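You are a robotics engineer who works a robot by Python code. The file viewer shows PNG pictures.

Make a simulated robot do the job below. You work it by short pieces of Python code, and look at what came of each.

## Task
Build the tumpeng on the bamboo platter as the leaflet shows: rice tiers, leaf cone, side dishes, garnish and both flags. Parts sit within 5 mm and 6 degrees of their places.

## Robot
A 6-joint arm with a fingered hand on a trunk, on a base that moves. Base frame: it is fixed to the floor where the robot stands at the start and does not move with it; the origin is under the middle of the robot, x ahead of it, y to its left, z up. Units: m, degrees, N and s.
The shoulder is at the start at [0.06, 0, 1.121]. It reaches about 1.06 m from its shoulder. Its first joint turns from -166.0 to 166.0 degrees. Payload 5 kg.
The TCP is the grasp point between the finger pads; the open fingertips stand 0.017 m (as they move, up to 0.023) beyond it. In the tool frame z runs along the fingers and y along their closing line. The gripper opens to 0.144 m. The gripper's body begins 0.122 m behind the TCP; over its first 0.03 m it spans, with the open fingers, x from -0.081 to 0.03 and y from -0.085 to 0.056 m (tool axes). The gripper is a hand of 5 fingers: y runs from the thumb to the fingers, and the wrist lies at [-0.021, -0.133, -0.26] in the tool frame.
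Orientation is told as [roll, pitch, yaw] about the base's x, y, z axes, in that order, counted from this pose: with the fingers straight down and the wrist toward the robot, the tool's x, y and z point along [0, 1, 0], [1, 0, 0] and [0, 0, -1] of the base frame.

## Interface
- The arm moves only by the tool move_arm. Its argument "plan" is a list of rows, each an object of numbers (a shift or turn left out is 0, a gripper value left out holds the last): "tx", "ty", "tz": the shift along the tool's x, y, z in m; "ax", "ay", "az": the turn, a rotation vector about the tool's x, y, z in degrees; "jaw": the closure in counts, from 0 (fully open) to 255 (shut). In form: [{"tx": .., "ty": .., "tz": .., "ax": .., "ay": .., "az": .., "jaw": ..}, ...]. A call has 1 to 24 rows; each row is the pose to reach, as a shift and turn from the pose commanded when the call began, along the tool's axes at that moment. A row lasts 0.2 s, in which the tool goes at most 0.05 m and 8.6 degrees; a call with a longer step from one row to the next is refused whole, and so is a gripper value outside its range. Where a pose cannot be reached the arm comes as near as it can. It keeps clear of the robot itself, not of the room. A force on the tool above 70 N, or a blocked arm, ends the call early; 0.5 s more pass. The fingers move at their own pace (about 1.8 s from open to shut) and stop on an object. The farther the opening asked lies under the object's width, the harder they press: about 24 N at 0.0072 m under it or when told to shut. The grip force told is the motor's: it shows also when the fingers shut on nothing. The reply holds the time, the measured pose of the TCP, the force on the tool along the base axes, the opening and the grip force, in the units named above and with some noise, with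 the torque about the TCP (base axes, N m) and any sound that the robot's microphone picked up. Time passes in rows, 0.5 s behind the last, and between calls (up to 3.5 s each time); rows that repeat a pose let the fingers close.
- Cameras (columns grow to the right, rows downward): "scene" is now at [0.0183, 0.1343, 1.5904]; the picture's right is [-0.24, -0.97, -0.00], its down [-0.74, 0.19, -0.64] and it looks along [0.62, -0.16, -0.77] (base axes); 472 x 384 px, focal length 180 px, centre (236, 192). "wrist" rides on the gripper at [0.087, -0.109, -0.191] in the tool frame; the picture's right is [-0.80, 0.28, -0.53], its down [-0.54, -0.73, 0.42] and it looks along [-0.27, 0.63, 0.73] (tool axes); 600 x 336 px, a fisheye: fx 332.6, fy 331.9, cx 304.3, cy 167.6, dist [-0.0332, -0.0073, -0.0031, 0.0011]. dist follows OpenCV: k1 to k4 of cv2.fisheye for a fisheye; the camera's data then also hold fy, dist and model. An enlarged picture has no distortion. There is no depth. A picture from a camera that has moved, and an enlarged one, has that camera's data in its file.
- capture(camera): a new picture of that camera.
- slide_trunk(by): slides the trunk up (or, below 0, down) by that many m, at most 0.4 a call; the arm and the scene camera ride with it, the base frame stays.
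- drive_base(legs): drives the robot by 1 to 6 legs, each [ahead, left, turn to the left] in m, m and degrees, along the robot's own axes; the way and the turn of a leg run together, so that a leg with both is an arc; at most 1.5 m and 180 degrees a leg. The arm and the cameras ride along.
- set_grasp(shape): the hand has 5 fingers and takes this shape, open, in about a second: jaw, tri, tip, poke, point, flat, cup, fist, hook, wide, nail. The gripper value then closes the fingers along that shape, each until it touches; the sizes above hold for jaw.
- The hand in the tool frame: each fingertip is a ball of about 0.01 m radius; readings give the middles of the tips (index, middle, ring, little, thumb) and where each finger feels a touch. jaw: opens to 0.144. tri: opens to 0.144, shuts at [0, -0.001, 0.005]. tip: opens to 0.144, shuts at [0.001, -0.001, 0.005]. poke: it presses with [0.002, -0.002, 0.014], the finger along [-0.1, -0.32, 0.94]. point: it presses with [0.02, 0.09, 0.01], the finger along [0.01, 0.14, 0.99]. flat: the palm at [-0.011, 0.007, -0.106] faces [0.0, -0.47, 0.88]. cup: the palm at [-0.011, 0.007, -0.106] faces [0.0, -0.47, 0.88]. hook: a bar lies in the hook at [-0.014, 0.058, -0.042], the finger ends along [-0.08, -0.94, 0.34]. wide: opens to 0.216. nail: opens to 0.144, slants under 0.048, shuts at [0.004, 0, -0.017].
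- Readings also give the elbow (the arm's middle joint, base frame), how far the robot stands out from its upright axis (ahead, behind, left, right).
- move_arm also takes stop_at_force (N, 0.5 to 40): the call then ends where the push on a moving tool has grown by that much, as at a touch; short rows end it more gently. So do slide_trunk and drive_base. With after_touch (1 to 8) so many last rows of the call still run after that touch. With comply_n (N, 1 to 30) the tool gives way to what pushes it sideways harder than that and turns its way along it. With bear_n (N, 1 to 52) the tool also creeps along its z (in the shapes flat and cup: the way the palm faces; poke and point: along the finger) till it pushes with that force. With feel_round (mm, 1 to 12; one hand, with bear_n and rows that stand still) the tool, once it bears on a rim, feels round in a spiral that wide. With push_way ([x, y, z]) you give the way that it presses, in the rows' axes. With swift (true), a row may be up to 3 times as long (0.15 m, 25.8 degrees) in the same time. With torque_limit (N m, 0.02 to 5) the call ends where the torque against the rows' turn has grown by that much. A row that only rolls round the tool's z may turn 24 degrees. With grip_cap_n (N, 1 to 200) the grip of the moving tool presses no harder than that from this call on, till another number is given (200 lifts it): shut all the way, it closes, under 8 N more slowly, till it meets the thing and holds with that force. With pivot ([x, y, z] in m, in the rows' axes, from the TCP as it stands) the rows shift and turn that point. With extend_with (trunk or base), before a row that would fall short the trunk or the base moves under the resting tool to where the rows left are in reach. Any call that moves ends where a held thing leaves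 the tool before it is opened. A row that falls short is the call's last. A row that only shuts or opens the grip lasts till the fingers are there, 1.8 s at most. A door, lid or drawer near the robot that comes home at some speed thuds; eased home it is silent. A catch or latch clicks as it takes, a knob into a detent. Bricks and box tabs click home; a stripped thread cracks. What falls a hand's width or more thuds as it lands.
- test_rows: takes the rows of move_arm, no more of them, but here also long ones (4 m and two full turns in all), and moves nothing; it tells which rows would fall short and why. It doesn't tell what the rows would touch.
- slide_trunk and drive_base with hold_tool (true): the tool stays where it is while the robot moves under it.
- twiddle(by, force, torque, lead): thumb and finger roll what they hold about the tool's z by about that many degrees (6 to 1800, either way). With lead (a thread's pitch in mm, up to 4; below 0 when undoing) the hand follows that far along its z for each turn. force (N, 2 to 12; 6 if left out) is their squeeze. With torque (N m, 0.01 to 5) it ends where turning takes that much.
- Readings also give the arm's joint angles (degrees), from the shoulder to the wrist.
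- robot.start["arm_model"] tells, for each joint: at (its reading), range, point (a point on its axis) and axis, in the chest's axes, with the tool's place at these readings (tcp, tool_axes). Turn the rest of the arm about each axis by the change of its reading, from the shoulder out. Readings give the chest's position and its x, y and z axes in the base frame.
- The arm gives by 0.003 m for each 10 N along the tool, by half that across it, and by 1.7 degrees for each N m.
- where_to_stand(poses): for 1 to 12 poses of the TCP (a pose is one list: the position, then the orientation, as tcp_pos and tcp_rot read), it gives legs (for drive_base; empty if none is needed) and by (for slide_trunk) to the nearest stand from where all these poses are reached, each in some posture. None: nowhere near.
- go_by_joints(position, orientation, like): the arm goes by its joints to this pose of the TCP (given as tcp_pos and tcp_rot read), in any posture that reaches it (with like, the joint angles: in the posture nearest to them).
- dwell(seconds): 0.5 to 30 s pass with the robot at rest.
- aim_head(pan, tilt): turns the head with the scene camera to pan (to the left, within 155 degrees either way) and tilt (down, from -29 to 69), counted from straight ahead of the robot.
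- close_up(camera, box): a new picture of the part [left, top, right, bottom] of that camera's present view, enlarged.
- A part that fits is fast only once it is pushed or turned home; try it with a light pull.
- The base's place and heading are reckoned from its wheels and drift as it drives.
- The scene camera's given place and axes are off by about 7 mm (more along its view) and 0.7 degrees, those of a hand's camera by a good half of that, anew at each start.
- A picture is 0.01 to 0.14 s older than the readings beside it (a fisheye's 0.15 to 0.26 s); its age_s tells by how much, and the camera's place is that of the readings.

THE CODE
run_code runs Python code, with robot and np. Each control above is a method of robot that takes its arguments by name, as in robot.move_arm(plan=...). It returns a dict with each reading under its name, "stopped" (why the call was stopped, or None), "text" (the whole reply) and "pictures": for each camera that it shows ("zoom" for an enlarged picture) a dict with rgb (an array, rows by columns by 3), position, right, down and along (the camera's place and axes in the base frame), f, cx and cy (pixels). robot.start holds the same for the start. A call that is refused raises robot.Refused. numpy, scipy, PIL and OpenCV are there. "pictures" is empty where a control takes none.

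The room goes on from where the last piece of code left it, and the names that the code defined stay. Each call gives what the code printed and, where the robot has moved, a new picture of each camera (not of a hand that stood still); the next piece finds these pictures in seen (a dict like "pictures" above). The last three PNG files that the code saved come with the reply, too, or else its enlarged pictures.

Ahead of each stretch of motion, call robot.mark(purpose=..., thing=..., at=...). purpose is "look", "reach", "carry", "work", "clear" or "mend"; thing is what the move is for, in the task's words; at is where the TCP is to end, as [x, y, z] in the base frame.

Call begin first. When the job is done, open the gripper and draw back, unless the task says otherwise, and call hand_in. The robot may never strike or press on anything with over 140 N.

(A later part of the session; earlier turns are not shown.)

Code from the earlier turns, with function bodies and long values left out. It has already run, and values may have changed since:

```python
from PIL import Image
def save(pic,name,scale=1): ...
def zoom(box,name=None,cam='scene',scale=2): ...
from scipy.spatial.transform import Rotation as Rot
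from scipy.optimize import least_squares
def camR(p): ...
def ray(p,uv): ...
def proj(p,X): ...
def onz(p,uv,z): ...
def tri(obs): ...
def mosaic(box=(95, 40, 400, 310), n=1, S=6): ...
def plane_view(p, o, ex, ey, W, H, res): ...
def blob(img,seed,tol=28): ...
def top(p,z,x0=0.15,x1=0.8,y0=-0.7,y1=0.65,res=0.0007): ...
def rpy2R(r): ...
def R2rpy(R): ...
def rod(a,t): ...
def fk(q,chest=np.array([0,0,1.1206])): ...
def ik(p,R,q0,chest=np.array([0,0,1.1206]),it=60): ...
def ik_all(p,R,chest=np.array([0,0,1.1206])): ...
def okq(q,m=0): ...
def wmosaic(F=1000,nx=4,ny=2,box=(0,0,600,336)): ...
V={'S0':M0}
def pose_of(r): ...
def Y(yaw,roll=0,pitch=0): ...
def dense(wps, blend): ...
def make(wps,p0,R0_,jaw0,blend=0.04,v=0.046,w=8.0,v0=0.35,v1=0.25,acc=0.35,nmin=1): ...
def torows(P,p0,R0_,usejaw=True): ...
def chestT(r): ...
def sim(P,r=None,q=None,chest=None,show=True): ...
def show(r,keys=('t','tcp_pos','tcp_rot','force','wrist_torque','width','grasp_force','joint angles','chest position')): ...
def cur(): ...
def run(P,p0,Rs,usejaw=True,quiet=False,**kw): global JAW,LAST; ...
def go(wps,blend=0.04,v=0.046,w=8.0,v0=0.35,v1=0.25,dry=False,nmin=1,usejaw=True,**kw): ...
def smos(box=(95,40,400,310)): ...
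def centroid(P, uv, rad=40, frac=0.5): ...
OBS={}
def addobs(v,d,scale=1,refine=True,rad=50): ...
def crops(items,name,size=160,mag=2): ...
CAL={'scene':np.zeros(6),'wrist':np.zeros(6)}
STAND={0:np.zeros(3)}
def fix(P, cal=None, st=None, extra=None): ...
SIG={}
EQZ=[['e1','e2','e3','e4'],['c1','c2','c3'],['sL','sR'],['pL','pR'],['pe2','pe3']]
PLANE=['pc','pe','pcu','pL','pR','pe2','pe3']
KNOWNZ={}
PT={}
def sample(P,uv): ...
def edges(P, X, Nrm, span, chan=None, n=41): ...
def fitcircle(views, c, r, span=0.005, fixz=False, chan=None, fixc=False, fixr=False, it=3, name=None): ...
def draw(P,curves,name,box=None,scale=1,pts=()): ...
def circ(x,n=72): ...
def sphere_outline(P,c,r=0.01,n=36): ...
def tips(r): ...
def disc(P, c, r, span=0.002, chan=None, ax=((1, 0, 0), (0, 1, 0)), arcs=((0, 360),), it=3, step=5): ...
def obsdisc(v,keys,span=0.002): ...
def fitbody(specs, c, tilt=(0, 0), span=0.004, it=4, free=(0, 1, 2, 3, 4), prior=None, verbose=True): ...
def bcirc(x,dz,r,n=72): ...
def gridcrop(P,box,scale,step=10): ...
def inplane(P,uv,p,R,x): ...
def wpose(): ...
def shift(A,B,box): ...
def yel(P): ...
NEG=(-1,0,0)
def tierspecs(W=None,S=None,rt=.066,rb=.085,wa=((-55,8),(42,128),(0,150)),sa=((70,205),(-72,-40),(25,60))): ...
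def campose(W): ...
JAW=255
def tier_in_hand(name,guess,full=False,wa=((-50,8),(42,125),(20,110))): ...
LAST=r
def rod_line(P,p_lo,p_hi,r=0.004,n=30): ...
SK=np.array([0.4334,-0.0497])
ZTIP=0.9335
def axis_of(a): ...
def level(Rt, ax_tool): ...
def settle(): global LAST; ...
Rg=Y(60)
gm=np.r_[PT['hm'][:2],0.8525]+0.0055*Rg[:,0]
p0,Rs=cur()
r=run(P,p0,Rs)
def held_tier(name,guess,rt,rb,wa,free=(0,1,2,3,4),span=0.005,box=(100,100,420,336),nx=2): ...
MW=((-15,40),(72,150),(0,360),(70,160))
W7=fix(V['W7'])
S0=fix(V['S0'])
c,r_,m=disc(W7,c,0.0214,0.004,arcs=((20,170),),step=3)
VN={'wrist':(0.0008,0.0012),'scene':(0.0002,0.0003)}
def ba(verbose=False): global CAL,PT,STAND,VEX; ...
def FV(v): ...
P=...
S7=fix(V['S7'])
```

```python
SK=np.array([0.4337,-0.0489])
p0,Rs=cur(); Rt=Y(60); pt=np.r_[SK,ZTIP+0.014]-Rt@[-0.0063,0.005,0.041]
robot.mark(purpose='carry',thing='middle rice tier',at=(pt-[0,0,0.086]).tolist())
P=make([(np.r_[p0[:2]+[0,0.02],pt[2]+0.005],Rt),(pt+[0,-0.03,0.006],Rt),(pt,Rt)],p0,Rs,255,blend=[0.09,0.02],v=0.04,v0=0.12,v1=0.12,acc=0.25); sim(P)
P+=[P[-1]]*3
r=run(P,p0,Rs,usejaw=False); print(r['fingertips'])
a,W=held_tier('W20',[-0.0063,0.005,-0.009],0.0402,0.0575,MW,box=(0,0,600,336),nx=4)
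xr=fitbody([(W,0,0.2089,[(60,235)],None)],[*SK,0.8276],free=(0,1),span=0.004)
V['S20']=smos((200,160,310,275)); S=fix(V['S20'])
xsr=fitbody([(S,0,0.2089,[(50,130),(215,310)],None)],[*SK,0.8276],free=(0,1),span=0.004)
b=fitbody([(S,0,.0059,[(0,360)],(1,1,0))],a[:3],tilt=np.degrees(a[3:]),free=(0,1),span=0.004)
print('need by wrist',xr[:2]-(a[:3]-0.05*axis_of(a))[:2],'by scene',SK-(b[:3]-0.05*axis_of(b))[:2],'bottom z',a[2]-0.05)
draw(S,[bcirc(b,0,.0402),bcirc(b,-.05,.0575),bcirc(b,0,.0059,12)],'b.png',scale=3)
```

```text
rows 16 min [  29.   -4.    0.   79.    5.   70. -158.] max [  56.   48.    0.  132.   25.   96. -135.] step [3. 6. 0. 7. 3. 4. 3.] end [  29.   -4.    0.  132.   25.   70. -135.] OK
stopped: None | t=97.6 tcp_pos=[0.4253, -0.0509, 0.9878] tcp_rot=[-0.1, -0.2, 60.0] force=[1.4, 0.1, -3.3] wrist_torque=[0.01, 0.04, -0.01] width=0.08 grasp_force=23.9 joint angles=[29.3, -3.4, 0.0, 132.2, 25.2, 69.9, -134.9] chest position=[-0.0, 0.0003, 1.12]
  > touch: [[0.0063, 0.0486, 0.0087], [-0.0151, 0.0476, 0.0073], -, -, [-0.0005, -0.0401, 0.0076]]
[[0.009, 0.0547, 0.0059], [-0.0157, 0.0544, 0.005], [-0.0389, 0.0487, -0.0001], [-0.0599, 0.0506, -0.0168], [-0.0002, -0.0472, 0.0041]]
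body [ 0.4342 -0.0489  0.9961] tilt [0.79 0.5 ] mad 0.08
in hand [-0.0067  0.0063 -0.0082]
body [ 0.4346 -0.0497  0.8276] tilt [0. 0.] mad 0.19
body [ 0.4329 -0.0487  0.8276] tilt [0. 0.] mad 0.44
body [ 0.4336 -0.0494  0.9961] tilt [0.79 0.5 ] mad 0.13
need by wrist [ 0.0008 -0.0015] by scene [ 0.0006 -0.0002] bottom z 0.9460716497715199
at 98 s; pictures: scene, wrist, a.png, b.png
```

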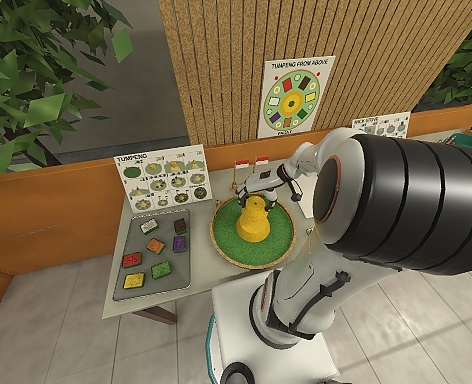

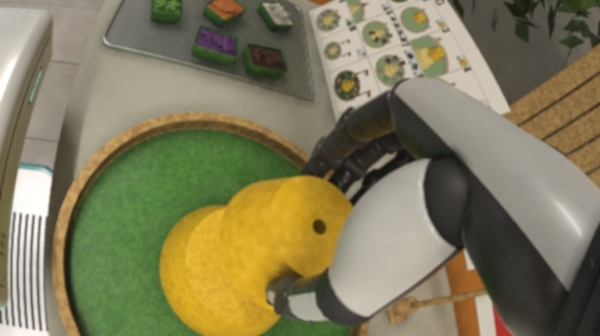

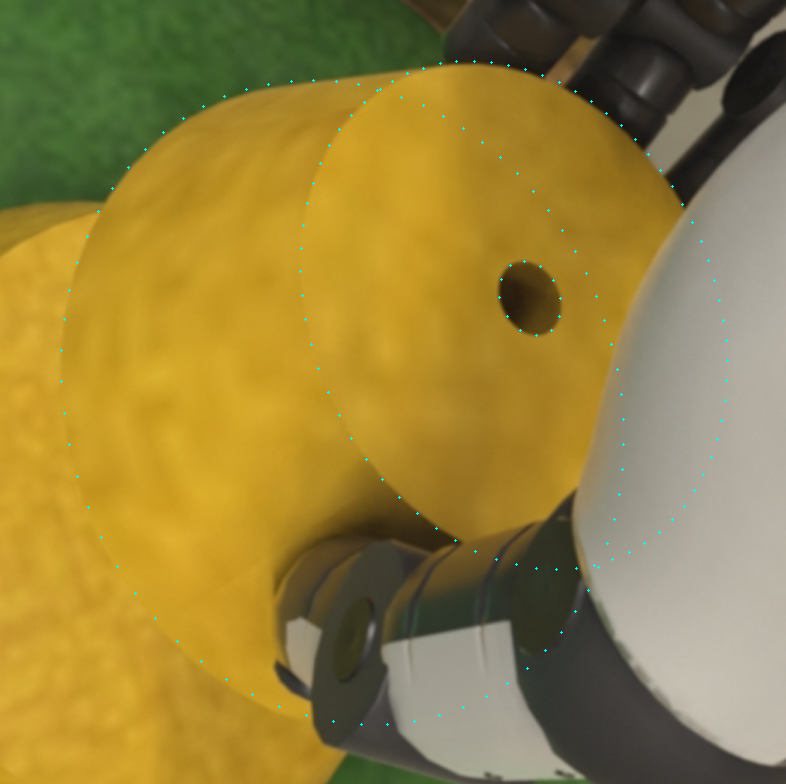

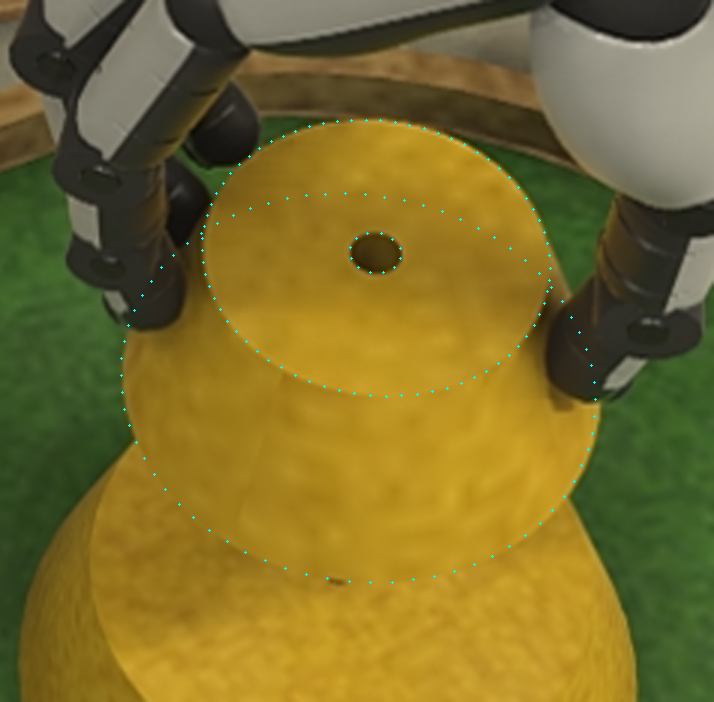

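```python
def lower(d,shift=(0,0),R=None,F=5,fine=0.012,first=0.004):
    p0,Rs=cur(); Rt=Rs if R is None else R; sh=np.r_[shift,0]
    ds=[first*0.5,first]; 
    while ds[-1]<d-fine-1e-6: ds.append(min(ds[-1]+(0.005 if ds[-1]<0.02 else 0.02),d-fine))
    while ds[-1]<d-1e-6: ds.append(min(ds[-1]+0.004,d))
    P=[(p0+sh*(0.6 if i==0 else 1)-[0,0,z],Rt,JAW) for i,z in enumerate(ds)]; sim(P)
    return run(P,p0,Rs,usejaw=False,stop_at_force=F)
p0,Rs=cur()
r=lower(0.091,(0.0009,-0.0006),Rot.from_rotvec(np.radians([-0.4,-0.3,0])).as_matrix()@Rs,F=5)
```

```text
rows 12 min [  29.   -3.    0.  132.   25.   58. -145.] max [  29.    8.    0.  136.   37.   70. -135.] step [0. 3. 0. 1. 3. 3. 2.] end [  29.    8.    0.  136.   37.   58. -145.] OK
stopped: stopped in row 12: the force on the tool changed by as much as was asked; the commanded pose now lies on the row's line, as far along as the tool got | t=102.3 tcp_pos=[0.4272, -0.0508, 0.9007] tcp_rot=[-0.5, 0.0, 60.0] force=[-1.6, 0.1, -2.9] wrist_torque=[0.13, 0.01, 0.01] width=0.0798 grasp_force=24.2 joint angles=[29.0, 7.1, 0.0, 135.8, 36.7, 57.8, -144.2] chest position=[-0.0, 0.0003, 1.12]
  > touch: [[0.0055, 0.0473, 0.0085], [-0.0131, 0.0465, 0.0072], -, -, [0.0001, -0.0401, 0.0064]]
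at 102 s; pictures: scene, wrist
```

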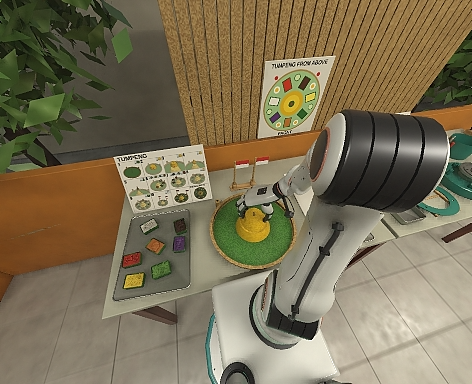

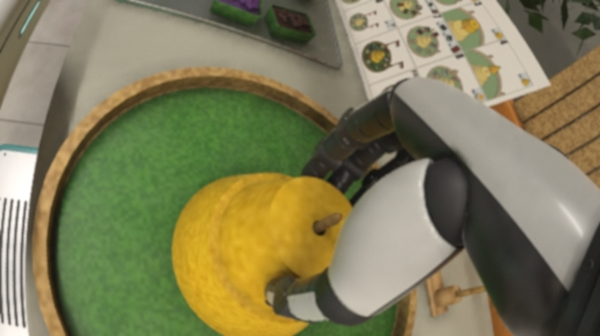

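```python
S0,W0,W7,W12=FV('S0'),FV('W0'),FV('W7'),fix(V['W12'])
Image.fromarray(np.hstack([gridcrop(S0,(1325,750,1455,895),6),gridcrop(W0,(1425,420,1555,565),6)])).save('a.png')
cb=fitcircle([(S0,(120,240)),(W0,(110,190))],[0.655,-0.573,0.811],0.031,fixz=True,name='cone base')
lb=fitcircle([(S0,(100,240)),(W0,(110,250)),(W7,(20,170))],PT['lb'],0.0214,fixz=True,name='leaf base',span=0.003)
```

```text
cone base [ 0.6574 -0.5775  0.811   0.0342] mad mm 0.28 79
leaf base [ 0.5849 -0.5816  0.8108  0.0215] mad mm 0.23 172
at 102 s; pictures: a.png
```

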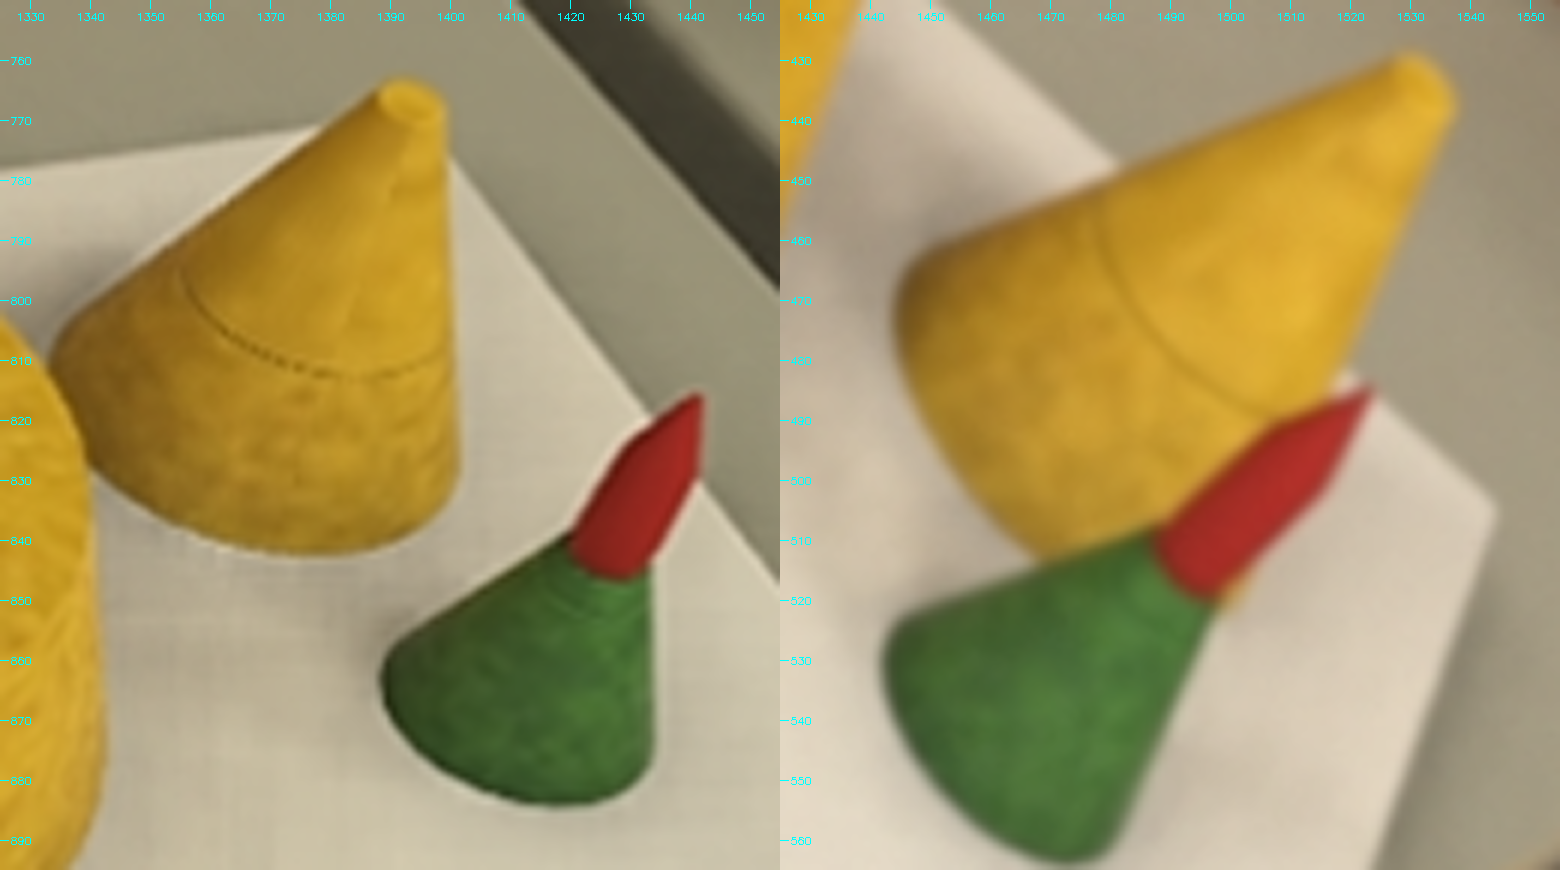

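```python
print('cone top',tri([(S0,(1393.7,767.3)),(W0,(1532,435))]))
print('chili tip',tri([(S0,(1441,815.8)),(W0,(1523.5,484.5))]))
print('chili base',tri([(S0,(1426.5,842)),(W0,(1492.5,513.5))]))
print('chili widest',tri([(S0,(1435.8,826.5)),(W0,(1512,496))]))
draw(S0,[circ([0.6574,-0.5775,0.811+h,rr],24) for h,rr in((0,.0342),(.028,.0236),(.075,.006))]+[circ([0.5849,-0.5816,0.811+h,rr],24) for h,rr in((0,.0215),(.04,.0062),(.06,.005))],'a.png',scale=6)
q=np.array(LAST['joint angles'])
for nm,p in(('cone',[0.6574,-0.5775,0.845]),('cone up',[0.6574,-0.5775,0.93]),('leaf',[0.585,-0.5816,0.835]),('place cone',[*SK,0.945]),('place cone up',[*SK,0.99]),('place leaf',[*SK,0.975]),('place leaf up',[*SK,1.03])):
    print(nm)
    for yaw in(-90,-70,-50,-30,-10,10,30,45,60):
        S_=[s for s in ik_all(np.array(p),Y(yaw)) if s[5]>0 and s[3]>0]
        print('  ',yaw,S_[0].round(0) if S_ else None,'' if S_ and okq(S_[0],2) else 'X',end=';')
    print()
```

```text
cone top (array([ 0.6563, -0.5771,  0.8826]), [np.float64(0.3), np.float64(0.3)])
chili tip (array([ 0.5844, -0.5811,  0.8834]), [np.float64(0.1), np.float64(0.1)])
chili base (array([ 0.5836, -0.5807,  0.849 ]), [np.float64(0.3), np.float64(0.3)])
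chili widest (array([ 0.5834, -0.5811,  0.8706]), [np.float64(0.1), np.float64(0.1)])
cone
   -90 [ 38.  65.   0.  49. -54.  57.  59.] ;   -70 [ 41.  59.   0.  59. -43.  38.  43.] ;   -50 [ 45.  58.   0.  62. -15.  27.   4.] ;   -30 [ 48.  61.   0.  57.  15.  33. -44.] ;   -10 [ 51.  68.   0.  44.  21.  52. -75.] ;   10 None X;   30 None X;   45 None X;   60 None X;
cone up
   -90 [ 38.  59.   0.  48. -53.  64.  51.] ;   -70 [ 41.  53.   0.  58. -39.  45.  34.] ;   -50 [ 45.  52.   0.  61. -15.  36.   0.] ;   -30 [ 48.  54.   0.  56.   8.  42. -41.] ;   -10 [ 51.  62.   0.  42.  15.  59. -72.] ;   10 None X;   30 None X;   45 None X;   60 None X;
leaf
   -90 [ 42.  55.   0.  69. -57.  45.  69.] ;   -70 [ 45.  52.   0.  75. -46.  27.  50.] ;   -50 [50. 51.  0. 76. -5. 18. -3.] ;   -30 [ 53.  54.   0.  71.  28.  28. -59.] ;   -10 [ 56.  59.   0.  61.  30.  47. -87.] ;   10 [  58.   70.    0.   42.   21.   70. -105.] ;   30 None X;   45 None X;   60 None X;
place cone
   -90 [-13.   1.   0. 135. -62.  72. 110.] ;   -70 [-12.  -6.   0. 142. -66.  59. 102.] ;   -50 [ -8. -13.   0. 149. -69.  43.  92.] X;   -30 [  0. -18.   0. 153. -64.  24.  74.] X;   -10 [ 11. -18.   0. 154.   4.   9. -10.] X;   10 [ 21. -15.   0. 150.  53.  25. -89.] X;   30 [  27.   -8.    0.  145.   48.   42. -114.] ;   45 [  28.   -3.    0.  139.   40.   53. -127.] ;   60 [  28.    3.    0.  133.   31.   64. -138.] ;
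place cone up
   -90 [-13.  -4.   0. 132. -62.  79. 102.] ;   -70 [-12. -11.   0. 140. -64.  66.  93.] ;   -50 [ -8. -19.   0. 146. -62.  49.  80.] X;   -30 [  0. -24.   0. 150. -49.  31.  55.] X;   -10 [ 11. -25.   0. 151.  -2.  20.  -9.] X;   10 [ 21. -21.   0. 148.  36.  31. -74.] X;   30 [  27.  -14.    0.  142.   38.   48. -105.] ;   45 [  29.   -8.    0.  137.   32.   59. -121.] ;   60 [  28.   -2.    0.  131.   25.   70. -134.] ;
place leaf
   -90 [-13.  -2.   0. 133. -62.  77. 104.] ;   -70 [-12. -10.   0. 141. -65.  63.  96.] ;   -50 [ -8. -17.   0. 147. -64.  47.  84.] X;   -30 [  0. -22.   0. 151. -53.  28.  60.] X;   -10 [ 11. -23.   0. 152.  -1.  16.  -9.] X;   10 [ 21. -19.   0. 149.  40.  29. -78.] X;   30 [  27.  -12.    0.  143.   41.   46. -108.] ;   45 [  29.   -6.    0.  138.   35.   57. -123.] ;   60 [  28.   -1.    0.  132.   27.   68. -135.] ;
place leaf up
   -90 [-13.  -7.   0. 130. -63.  85.  95.] ;   -70 [-12. -15.   0. 137. -63.  72.  85.] ;   -50 [ -8. -23.   0. 143. -59.  55.  70.] ;   -30 [  0. -28.   0. 147. -43.  38.  43.] X;   -10 [ 11. -29.   0. 147.  -5.  29. -10.] X;   10 [ 21. -25.   0. 144.  25.  38. -66.] ;   30 [ 27. -18.   0. 139.  30.  54. -99.] ;   45 [  29.  -12.    0.  134.   27.   65. -117.] ;   60 [  29.   -6.    0.  128.   21.   75. -131.] ;
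at 102 s; pictures: a.png
```

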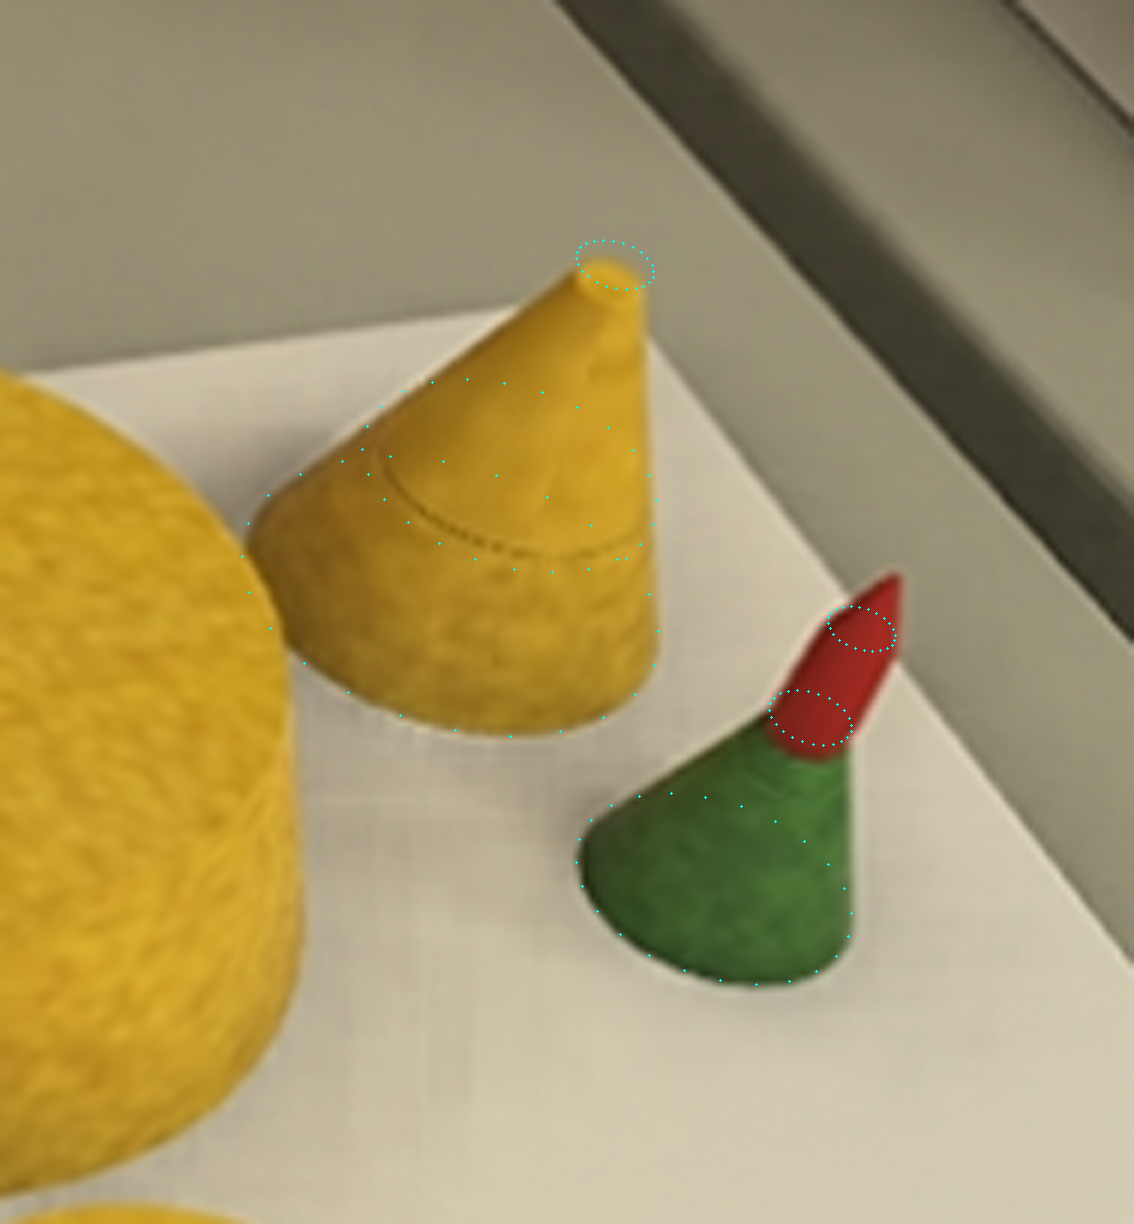

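```python
robot.mark(purpose='clear',thing='middle rice tier',at=[0.44,-0.07,0.975])
LAST=robot.set_grasp(shape='tri'); JAW=0; print(LAST['text'])
V['W21']=wmosaic(nx=2,ny=2,box=(150,100,420,336)); W=fix(V['W21'])
a=fitbody([(W,0,0.0402,[(50,220)],None)],[*SK,0.9112],free=(0,1),span=0.004)
draw(W,[bcirc(a,0,.0402),bcirc(a,-.05,.0575),bcirc(a,-.05,.066),bcirc(a,0,.0059,12)],'a.png',scale=1.3)
```

```text
t: 103.2
tcp_pos: [0.4276, -0.051, 0.9002]
tcp_rot: [-0.8, 0.2, 59.9]
force: [-0.2, -0.1, 1.0]
wrist_torque: [0.0, -0.01, -0.02]
width: 0.1355
grasp_force: 0.2
shape: tri
fingertips: [[0.0125, 0.0779, 0.006], [-0.0129, 0.0803, 0.0047], [-0.0351, -0.0114, -0.0715], [-0.0527, -0.0131, -0.083], [0.0, -0.0792, 0.0038]]
joint angles: [28.9, 7.1, 0.0, 135.9, 36.9, 57.5, -144.1]
elbow: [0.1329, -0.0416, 1.4655]
trunk travel left (down, up): [-0.53, 0.06]
robot x, y, heading: [-0.0009, 0.0021, 0.2]
stands out: [0.519, 0.319, 0.319, 0.319]
chest position: [-0.0001, 0.0002, 1.1199]
chest axes: [[1.0, 0.0, -0.0005], [0.0, 1.0, 0.0], [0.0005, 0.0, 1.0]]
head pan, tilt: [-14.1, 50.2]
body [ 0.4336 -0.0493  0.9112] tilt [0. 0.] mad 0.76
at 103 s; pictures: scene, wrist, a.png
```

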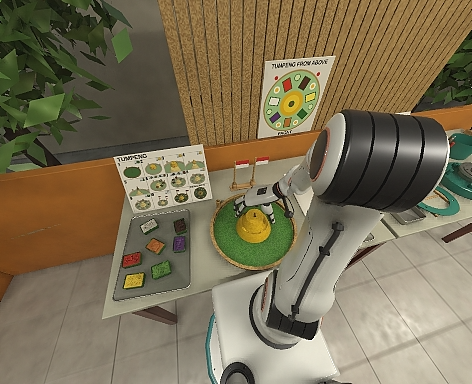

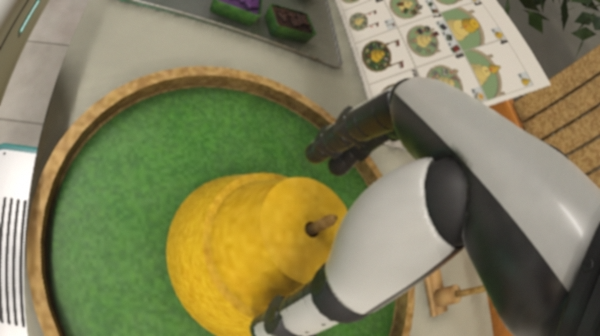

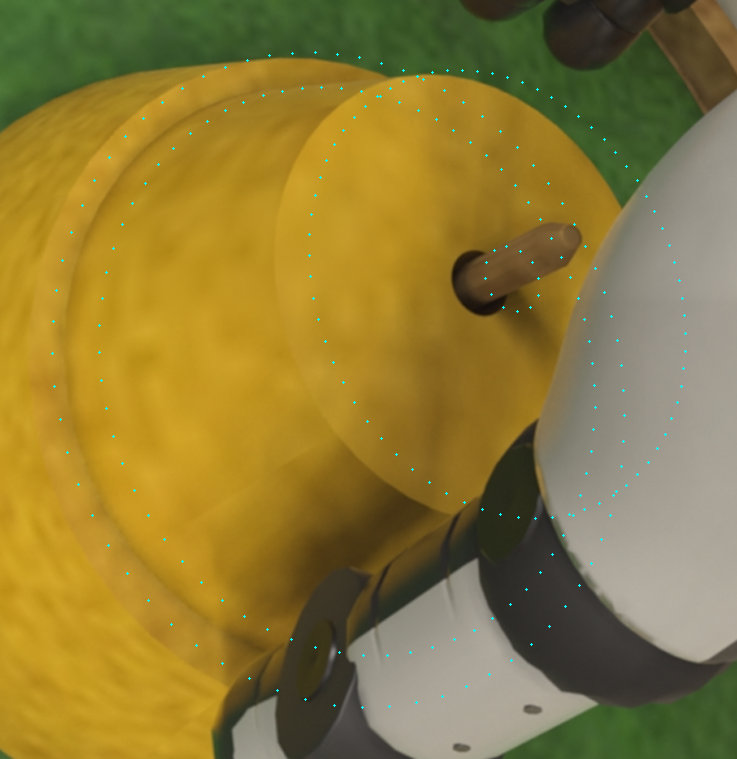

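```python
V['S21']=smos((200,160,310,275)); S=fix(V['S21'])
print('sL',disc(S,PT['sL'],0.0054,0.006,chan=(1,1,0),it=5)[0]-PT['sL'])
xsr=fitbody([(S,0,0.2089,[(50,140),(215,270)],None)],[0.43,-0.049,0.8276],free=(0,1),span=0.007,it=6)
S0=FV('S0'); A=top(S0,0.8276,0.2,0.75,-0.32,0.22,0.0006); B=top(S,0.8276,0.2,0.75,-0.32,0.22,0.0006)
Image.fromarray(np.dstack([A[...,0],B[...,0],B[...,0]])).save('b.png')
draw(S,[circ([*xsr[:3],0.2089],200)],'a.png',box=[0,0,2600,1600],scale=1.8)
```

```text
sL [-0.0033 -0.0026  0.    ]
body [ 0.4291 -0.0499  0.8276] tilt [0. 0.] mad 0.28
at 103 s; pictures: b.png, a.png
```

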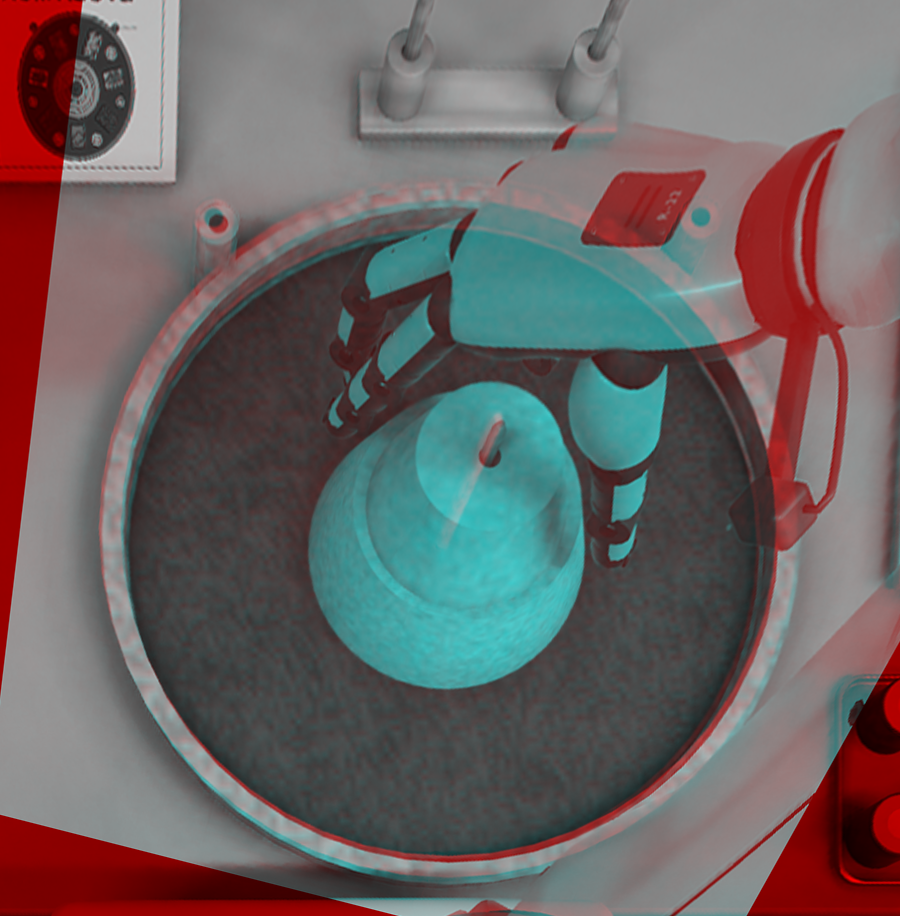

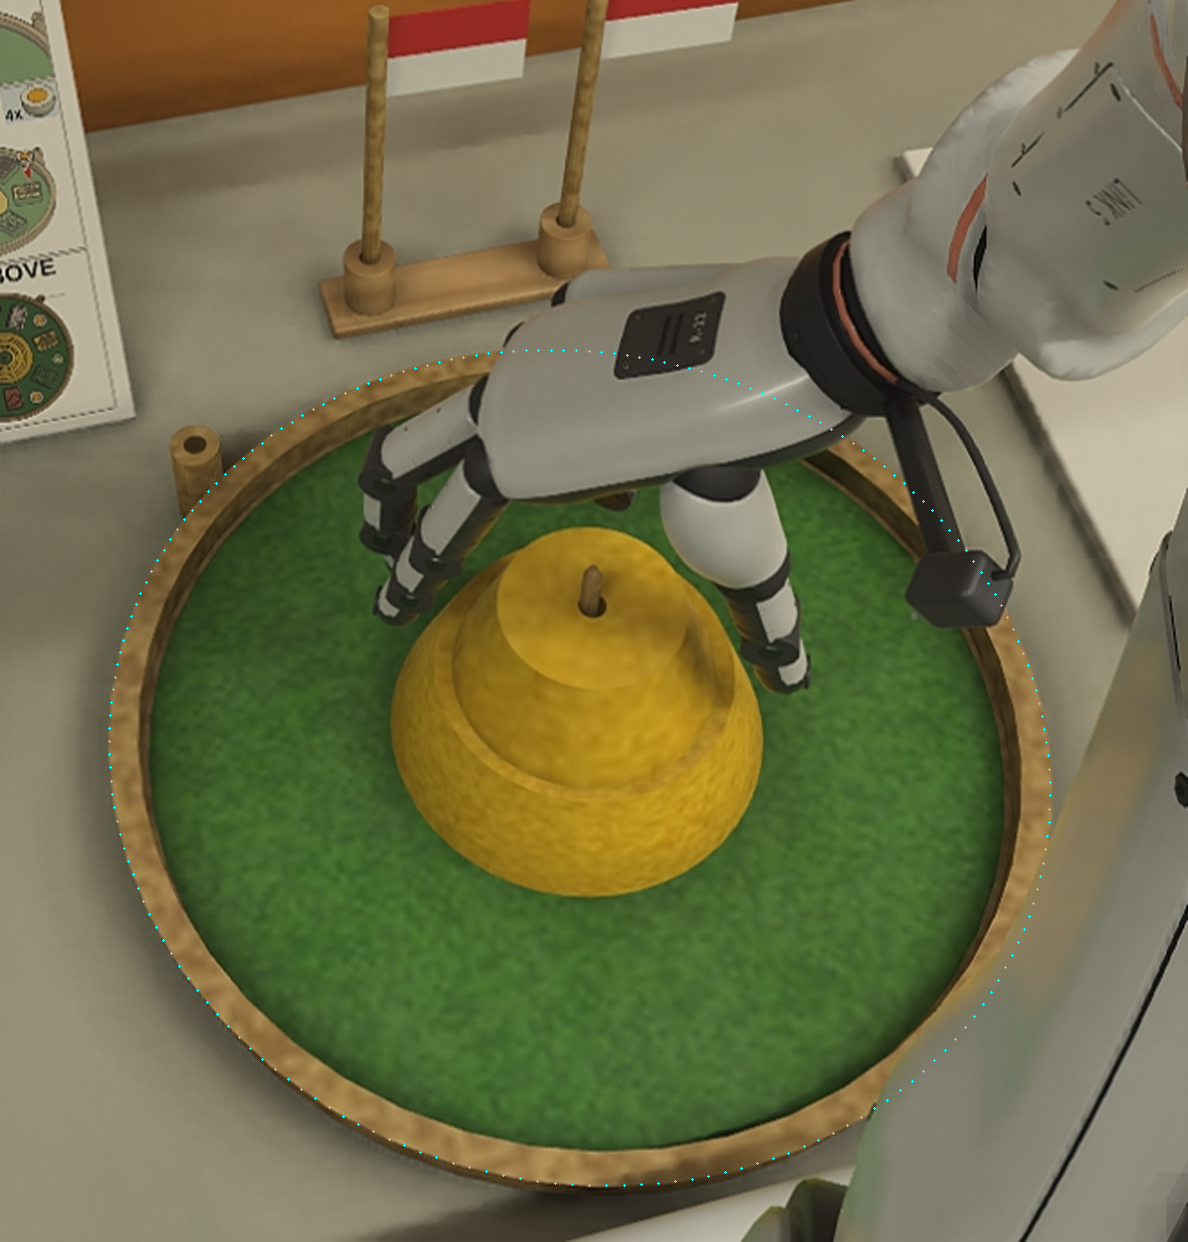

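```python
SK=np.array([0.4337,-0.0489])+np.array([-0.0038,-0.0013])
CONE=np.array([0.6565,-0.577]); Rg=Y(-35); gc=np.r_[CONE,0.8415]
p0,Rs=cur()
robot.mark(purpose='reach',thing='rice cone',at=gc.tolist())
P=make([(np.r_[p0[:2],0.985],Y(58),20),(np.array([0.56,-0.33,0.99]),Y(15),90),(gc+[0,0,0.125],Rg,120),(gc,Rg,125)],p0,Rs,0,blend=[0.045,0.12,0.06],v1=0.15); sim(P)
X=np.array([x[0] for x in P]); print(X[:6],X[-7:])
```

```text
rows 20 min [  29.   -1.    0.   59.    5.   30. -144.] max [ 48.  60.   0. 136.  37.  67. -32.] step [ 4.  6.  0.  9.  8.  4. 14.] end [ 48.  60.   0.  59.  10.  30. -34.] OK
[[ 0.4276 -0.051   0.9157]
 [ 0.4277 -0.0512  0.9466]
 [ 0.4372 -0.0712  0.9814]
 [ 0.4562 -0.1112  0.9861]
 [ 0.4754 -0.1518  0.9868]
 [ 0.4947 -0.1923  0.9875]] [[ 0.6316 -0.5133  0.9726]
 [ 0.6466 -0.5517  0.9635]
 [ 0.6556 -0.5748  0.9291]
 [ 0.6565 -0.577   0.8936]
 [ 0.6565 -0.577   0.867 ]
 [ 0.6565 -0.577   0.8497]
 [ 0.6565 -0.577   0.8415]]
at 103 s; pictures: none, as the robot has not moved
```

```python
P+=[(gc,Rg,255)]*2
r=run(P,p0,Rs,grip_cap_n=14); print(r['fingertips'])
V['W22']=wmosaic(nx=2,ny=2,box=(170,100,400,336)); W=fix(V['W22'])
def conecurves(x,prof): return [bcirc(x,h,rr,36) for h,rr in prof]
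CP=((0,.0335),(.031,.0212),(.0715,.005))
draw(W,conecurves(np.r_[CONE,0.811,0,0],CP),'a.png',scale=2.5)
```

```text
stopped: None | t=110.5 tcp_pos=[0.6557, -0.5763, 0.8402] tcp_rot=[0.0, 0.5, -34.8] force=[-0.2, 0.5, 0.4] wrist_torque=[0.01, -0.03, -0.02] width=0.0404 grasp_force=14.0 joint angles=[47.5, 59.3, 0.0, 59.4, 9.3, 30.5, -33.4] chest position=[0.0013, -0.0007, 1.1204]
  > touch: [[0.0098, 0.0208, 0.0078], [-0.0074, 0.0248, 0.013], -, -, [-0.0015, -0.0262, 0.0065]]
[[0.013, 0.0285, 0.0062], [-0.0124, 0.0297, 0.0054], [-0.0353, -0.0083, -0.0917], [-0.0517, -0.0084, -0.0996], [0.0004, -0.0338, 0.0037]]
at 110 s; pictures: scene, wrist, a.png
```

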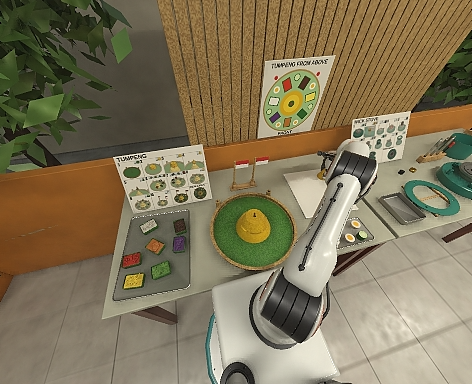

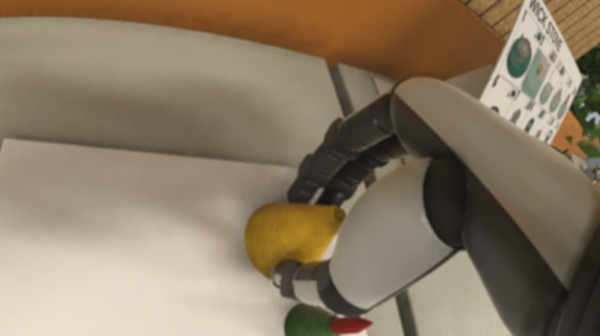

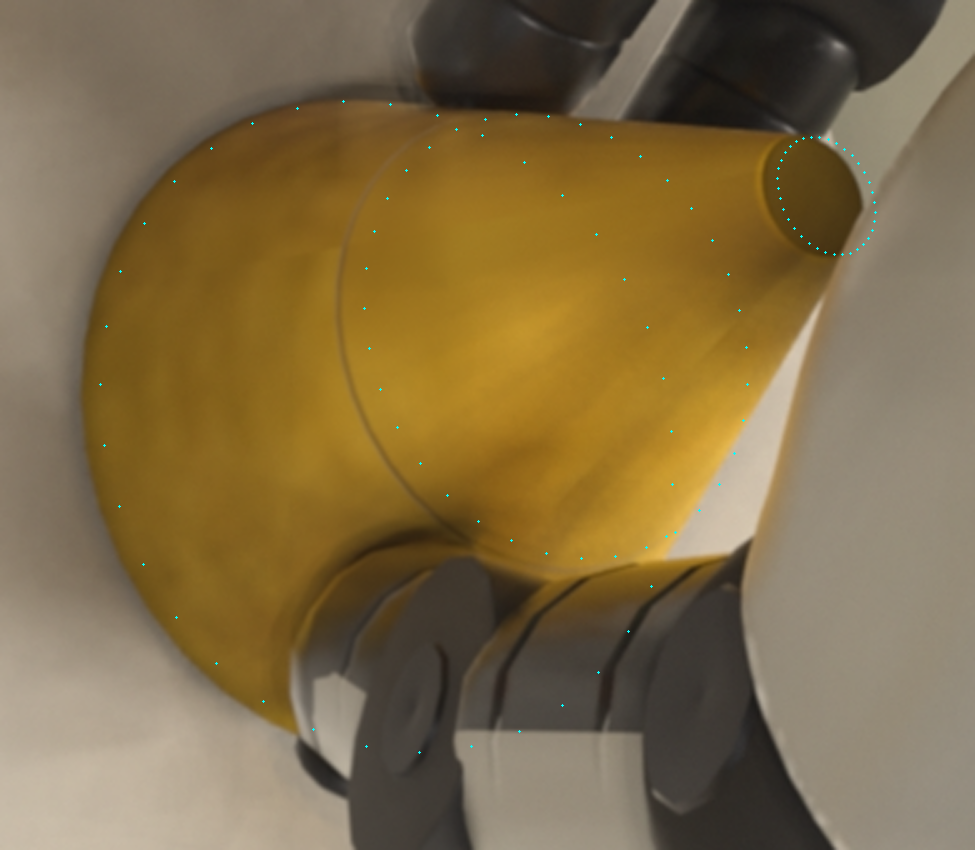

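```python
c,rb_,m=disc(W,[*CONE,0.811],0.034,0.003,arcs=((10,130),),step=3); print('base',c,rb_,m)
def fitring(W,c,h,r,arcs,chan=None,span=0.002):
    return fitcircle([(W,a_) for a_ in arcs],[c[0],c[1],c[2]+h],r,span=span,fixc=True,chan=chan,name='ring')
tp=fitring(W,c,0.070,0.005,[(-60,170)],span=0.0015)
sm=fitring(W,c,0.029,0.022,[(20,120)],span=0.002)
CP=((0,rb_),(sm[2]-c[2],sm[3]),(tp[2]-c[2],tp[3])); print(CP)
p1,R1=cur(); print('in hand',R1.T@(c-p1))
draw(W,conecurves(np.r_[c,0,0],CP),'a.png',scale=2.5)
V['S22']=smos((200,160,310,275)); S=fix(V['S22'])
def platter(S,c0):
    xs_=fitbody([(S,0,0.2089,[(-30,30),(50,140),(215,305)],None)],[*c0,0.8276],free=(0,1),span=0.004,it=5)
    out=[]
    for sg in(1,-1):
        g=np.r_[xs_[:2]+0.2205*np.array([np.cos(np.radians(40)),sg*np.sin(np.radians(40))]),0.8494]
        out.append(disc(S,g,0.0054,0.003,chan=(1,1,0),it=5)[0])
    d=out[0]-out[1]; yaw=np.degrees(np.arctan2(-d[0],d[1])); fw=np.array([d[1],-d[0]])/np.linalg.norm(d[:2])
    cs=(out[0]+out[1])[:2]/2-fw*0.2205*np.cos(np.radians(40)); print('sockets',out,'yaw %.2f'%yaw,'centre',cs)
    return xs_[:2],cs,yaw,out
pl=platter(S,SK)
for P_,nm in((S,'now'),(FV('S0'),'start')):
    N,o,rr=rod_line(P_,[*SK,0.918],[*SK,0.927]) if nm=='now' else rod_line(P_,[0.4337,-0.0489,0.918],[0.4337,-0.0489,0.927]); print(nm,N,o,rr)
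_=platter(FV('S0'),[0.4337,-0.0489])
```

```text
base [ 0.6565 -0.5754  0.811 ] 0.033908894191206095 0.043914522323152544
ring [ 0.6565 -0.5754  0.8827  0.0052] mad mm 0.05 92
ring [ 0.6565 -0.5754  0.842   0.022 ] mad mm 0.30 40
((0, np.float64(0.033908894191206095)), (np.float64(0.03095547430603407), np.float64(0.022045555476511648)), (np.float64(0.07169685569573192), np.float64(0.0051656951561692135)))
in hand [0.0012 0.0004 0.0292]
body [ 0.4299 -0.0501  0.8276] tilt [0. 0.] mad 0.54
sockets [array([0.5989, 0.0906, 0.8494]), array([ 0.5977, -0.1932,  0.8494])] yaw -0.25 centre [ 0.4294 -0.0506]
now [-0.4105 -0.9119  0.    ] 0.0005796995659231106 0.001818265554650573
start [-0.4034 -0.915   0.    ] 0.000130413252779067 0.0038806577218242514
body [ 0.4342 -0.0488  0.8276] tilt [0. 0.] mad 0.59
sockets [array([0.6025, 0.0932, 0.8494]), array([ 0.6028, -0.1906,  0.8494])] yaw 0.06 centre [ 0.4337 -0.0489]
at 110 s; pictures: a.png
```

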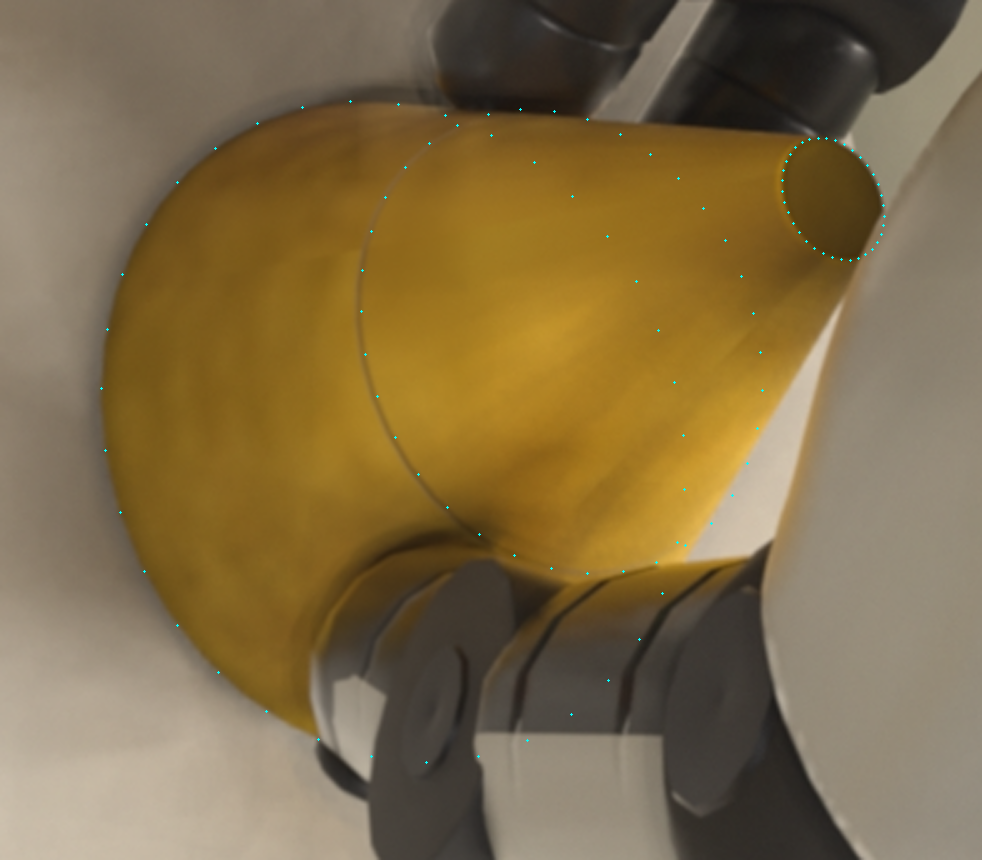

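```python
SK=np.array([0.4294,-0.0506]); CP=((0,.034),(.031,.022),(.0717,.0052))
p0,Rs=cur(); Rt=Y(50); inh=np.array([0.001,-0.0005,0.029]); pt=np.r_[SK,ZTIP+0.013]-Rt@inh
robot.mark(purpose='carry',thing='rice cone',at=(pt-[0,0,0.035]).tolist())
P=make([(p0+[-0.005,0.015,0.135],Y(-32)),(np.array([0.54,-0.30,0.995]),Y(15)),(pt+[0,-0.03,0.01],Y(48)),(pt,Rt)],p0,Rs,255,blend=[0.07,0.12,0.02],v0=0.15,v1=0.12,acc=0.3); sim(P)
P+=[P[-1]]*3
r=run(P,p0,Rs,usejaw=False); print(r['fingertips'])
V['W23']=wmosaic(); W=fix(V['W23']); p1,R1=cur(); yw=50+35
def fitcone(W,g,yw,free=(0,1,2,3,4)):
    sp=[(W,0,.034,[(10+yw,130+yw)],None),(W,.031,.022,[(20+yw,120+yw)],(1,1,0)),(W,.0717,.0052,[(-60+yw,170+yw)],None)]
    return fitbody(sp,g,span=0.003,it=5,free=free)
draw(W,conecurves(np.r_[p1+R1@[0.0012,0.0004,0.0292],0,0],CP),'a.png',scale=2.5)
V['S23']=smos((200,160,310,275)); S=fix(V['S23'])
draw(S,conecurves(np.r_[p1+R1@[0.0012,0.0004,0.0292],0,0],CP)+[circ([*SK,0.9112,0.0402])],'b.png',scale=4)
```

```text
rows 19 min [  29.   -5.    0.   59.    8.   30. -128.] max [ 48.  59.   0. 136.  33.  64. -33.] step [ 2.  7.  0.  8.  7.  3. 13.] end [  29.   -5.    0.  136.   32.   61. -128.] OK
stopped: None | t=115.5 tcp_pos=[0.4306, -0.0498, 0.9737] tcp_rot=[-0.5, 0.1, 49.9] force=[0.1, 0.3, -0.9] wrist_torque=[0.04, -0.02, 0.0] width=0.0395 grasp_force=13.7 joint angles=[28.8, -5.1, 0.0, 136.5, 32.4, 60.4, -127.4] chest position=[0.0005, 0.0003, 1.1202]
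  > touch: [[0.0105, 0.0221, 0.0081], [-0.0076, 0.0241, 0.0133], -, -, [-0.0011, -0.0246, 0.0071]]
[[0.013, 0.0285, 0.0062], [-0.0126, 0.0293, 0.0049], [-0.0358, -0.0069, -0.0937], [-0.0517, -0.0084, -0.0996], [0.0002, -0.0326, 0.0044]]
at 116 s; pictures: scene, wrist, a.png, b.png
```

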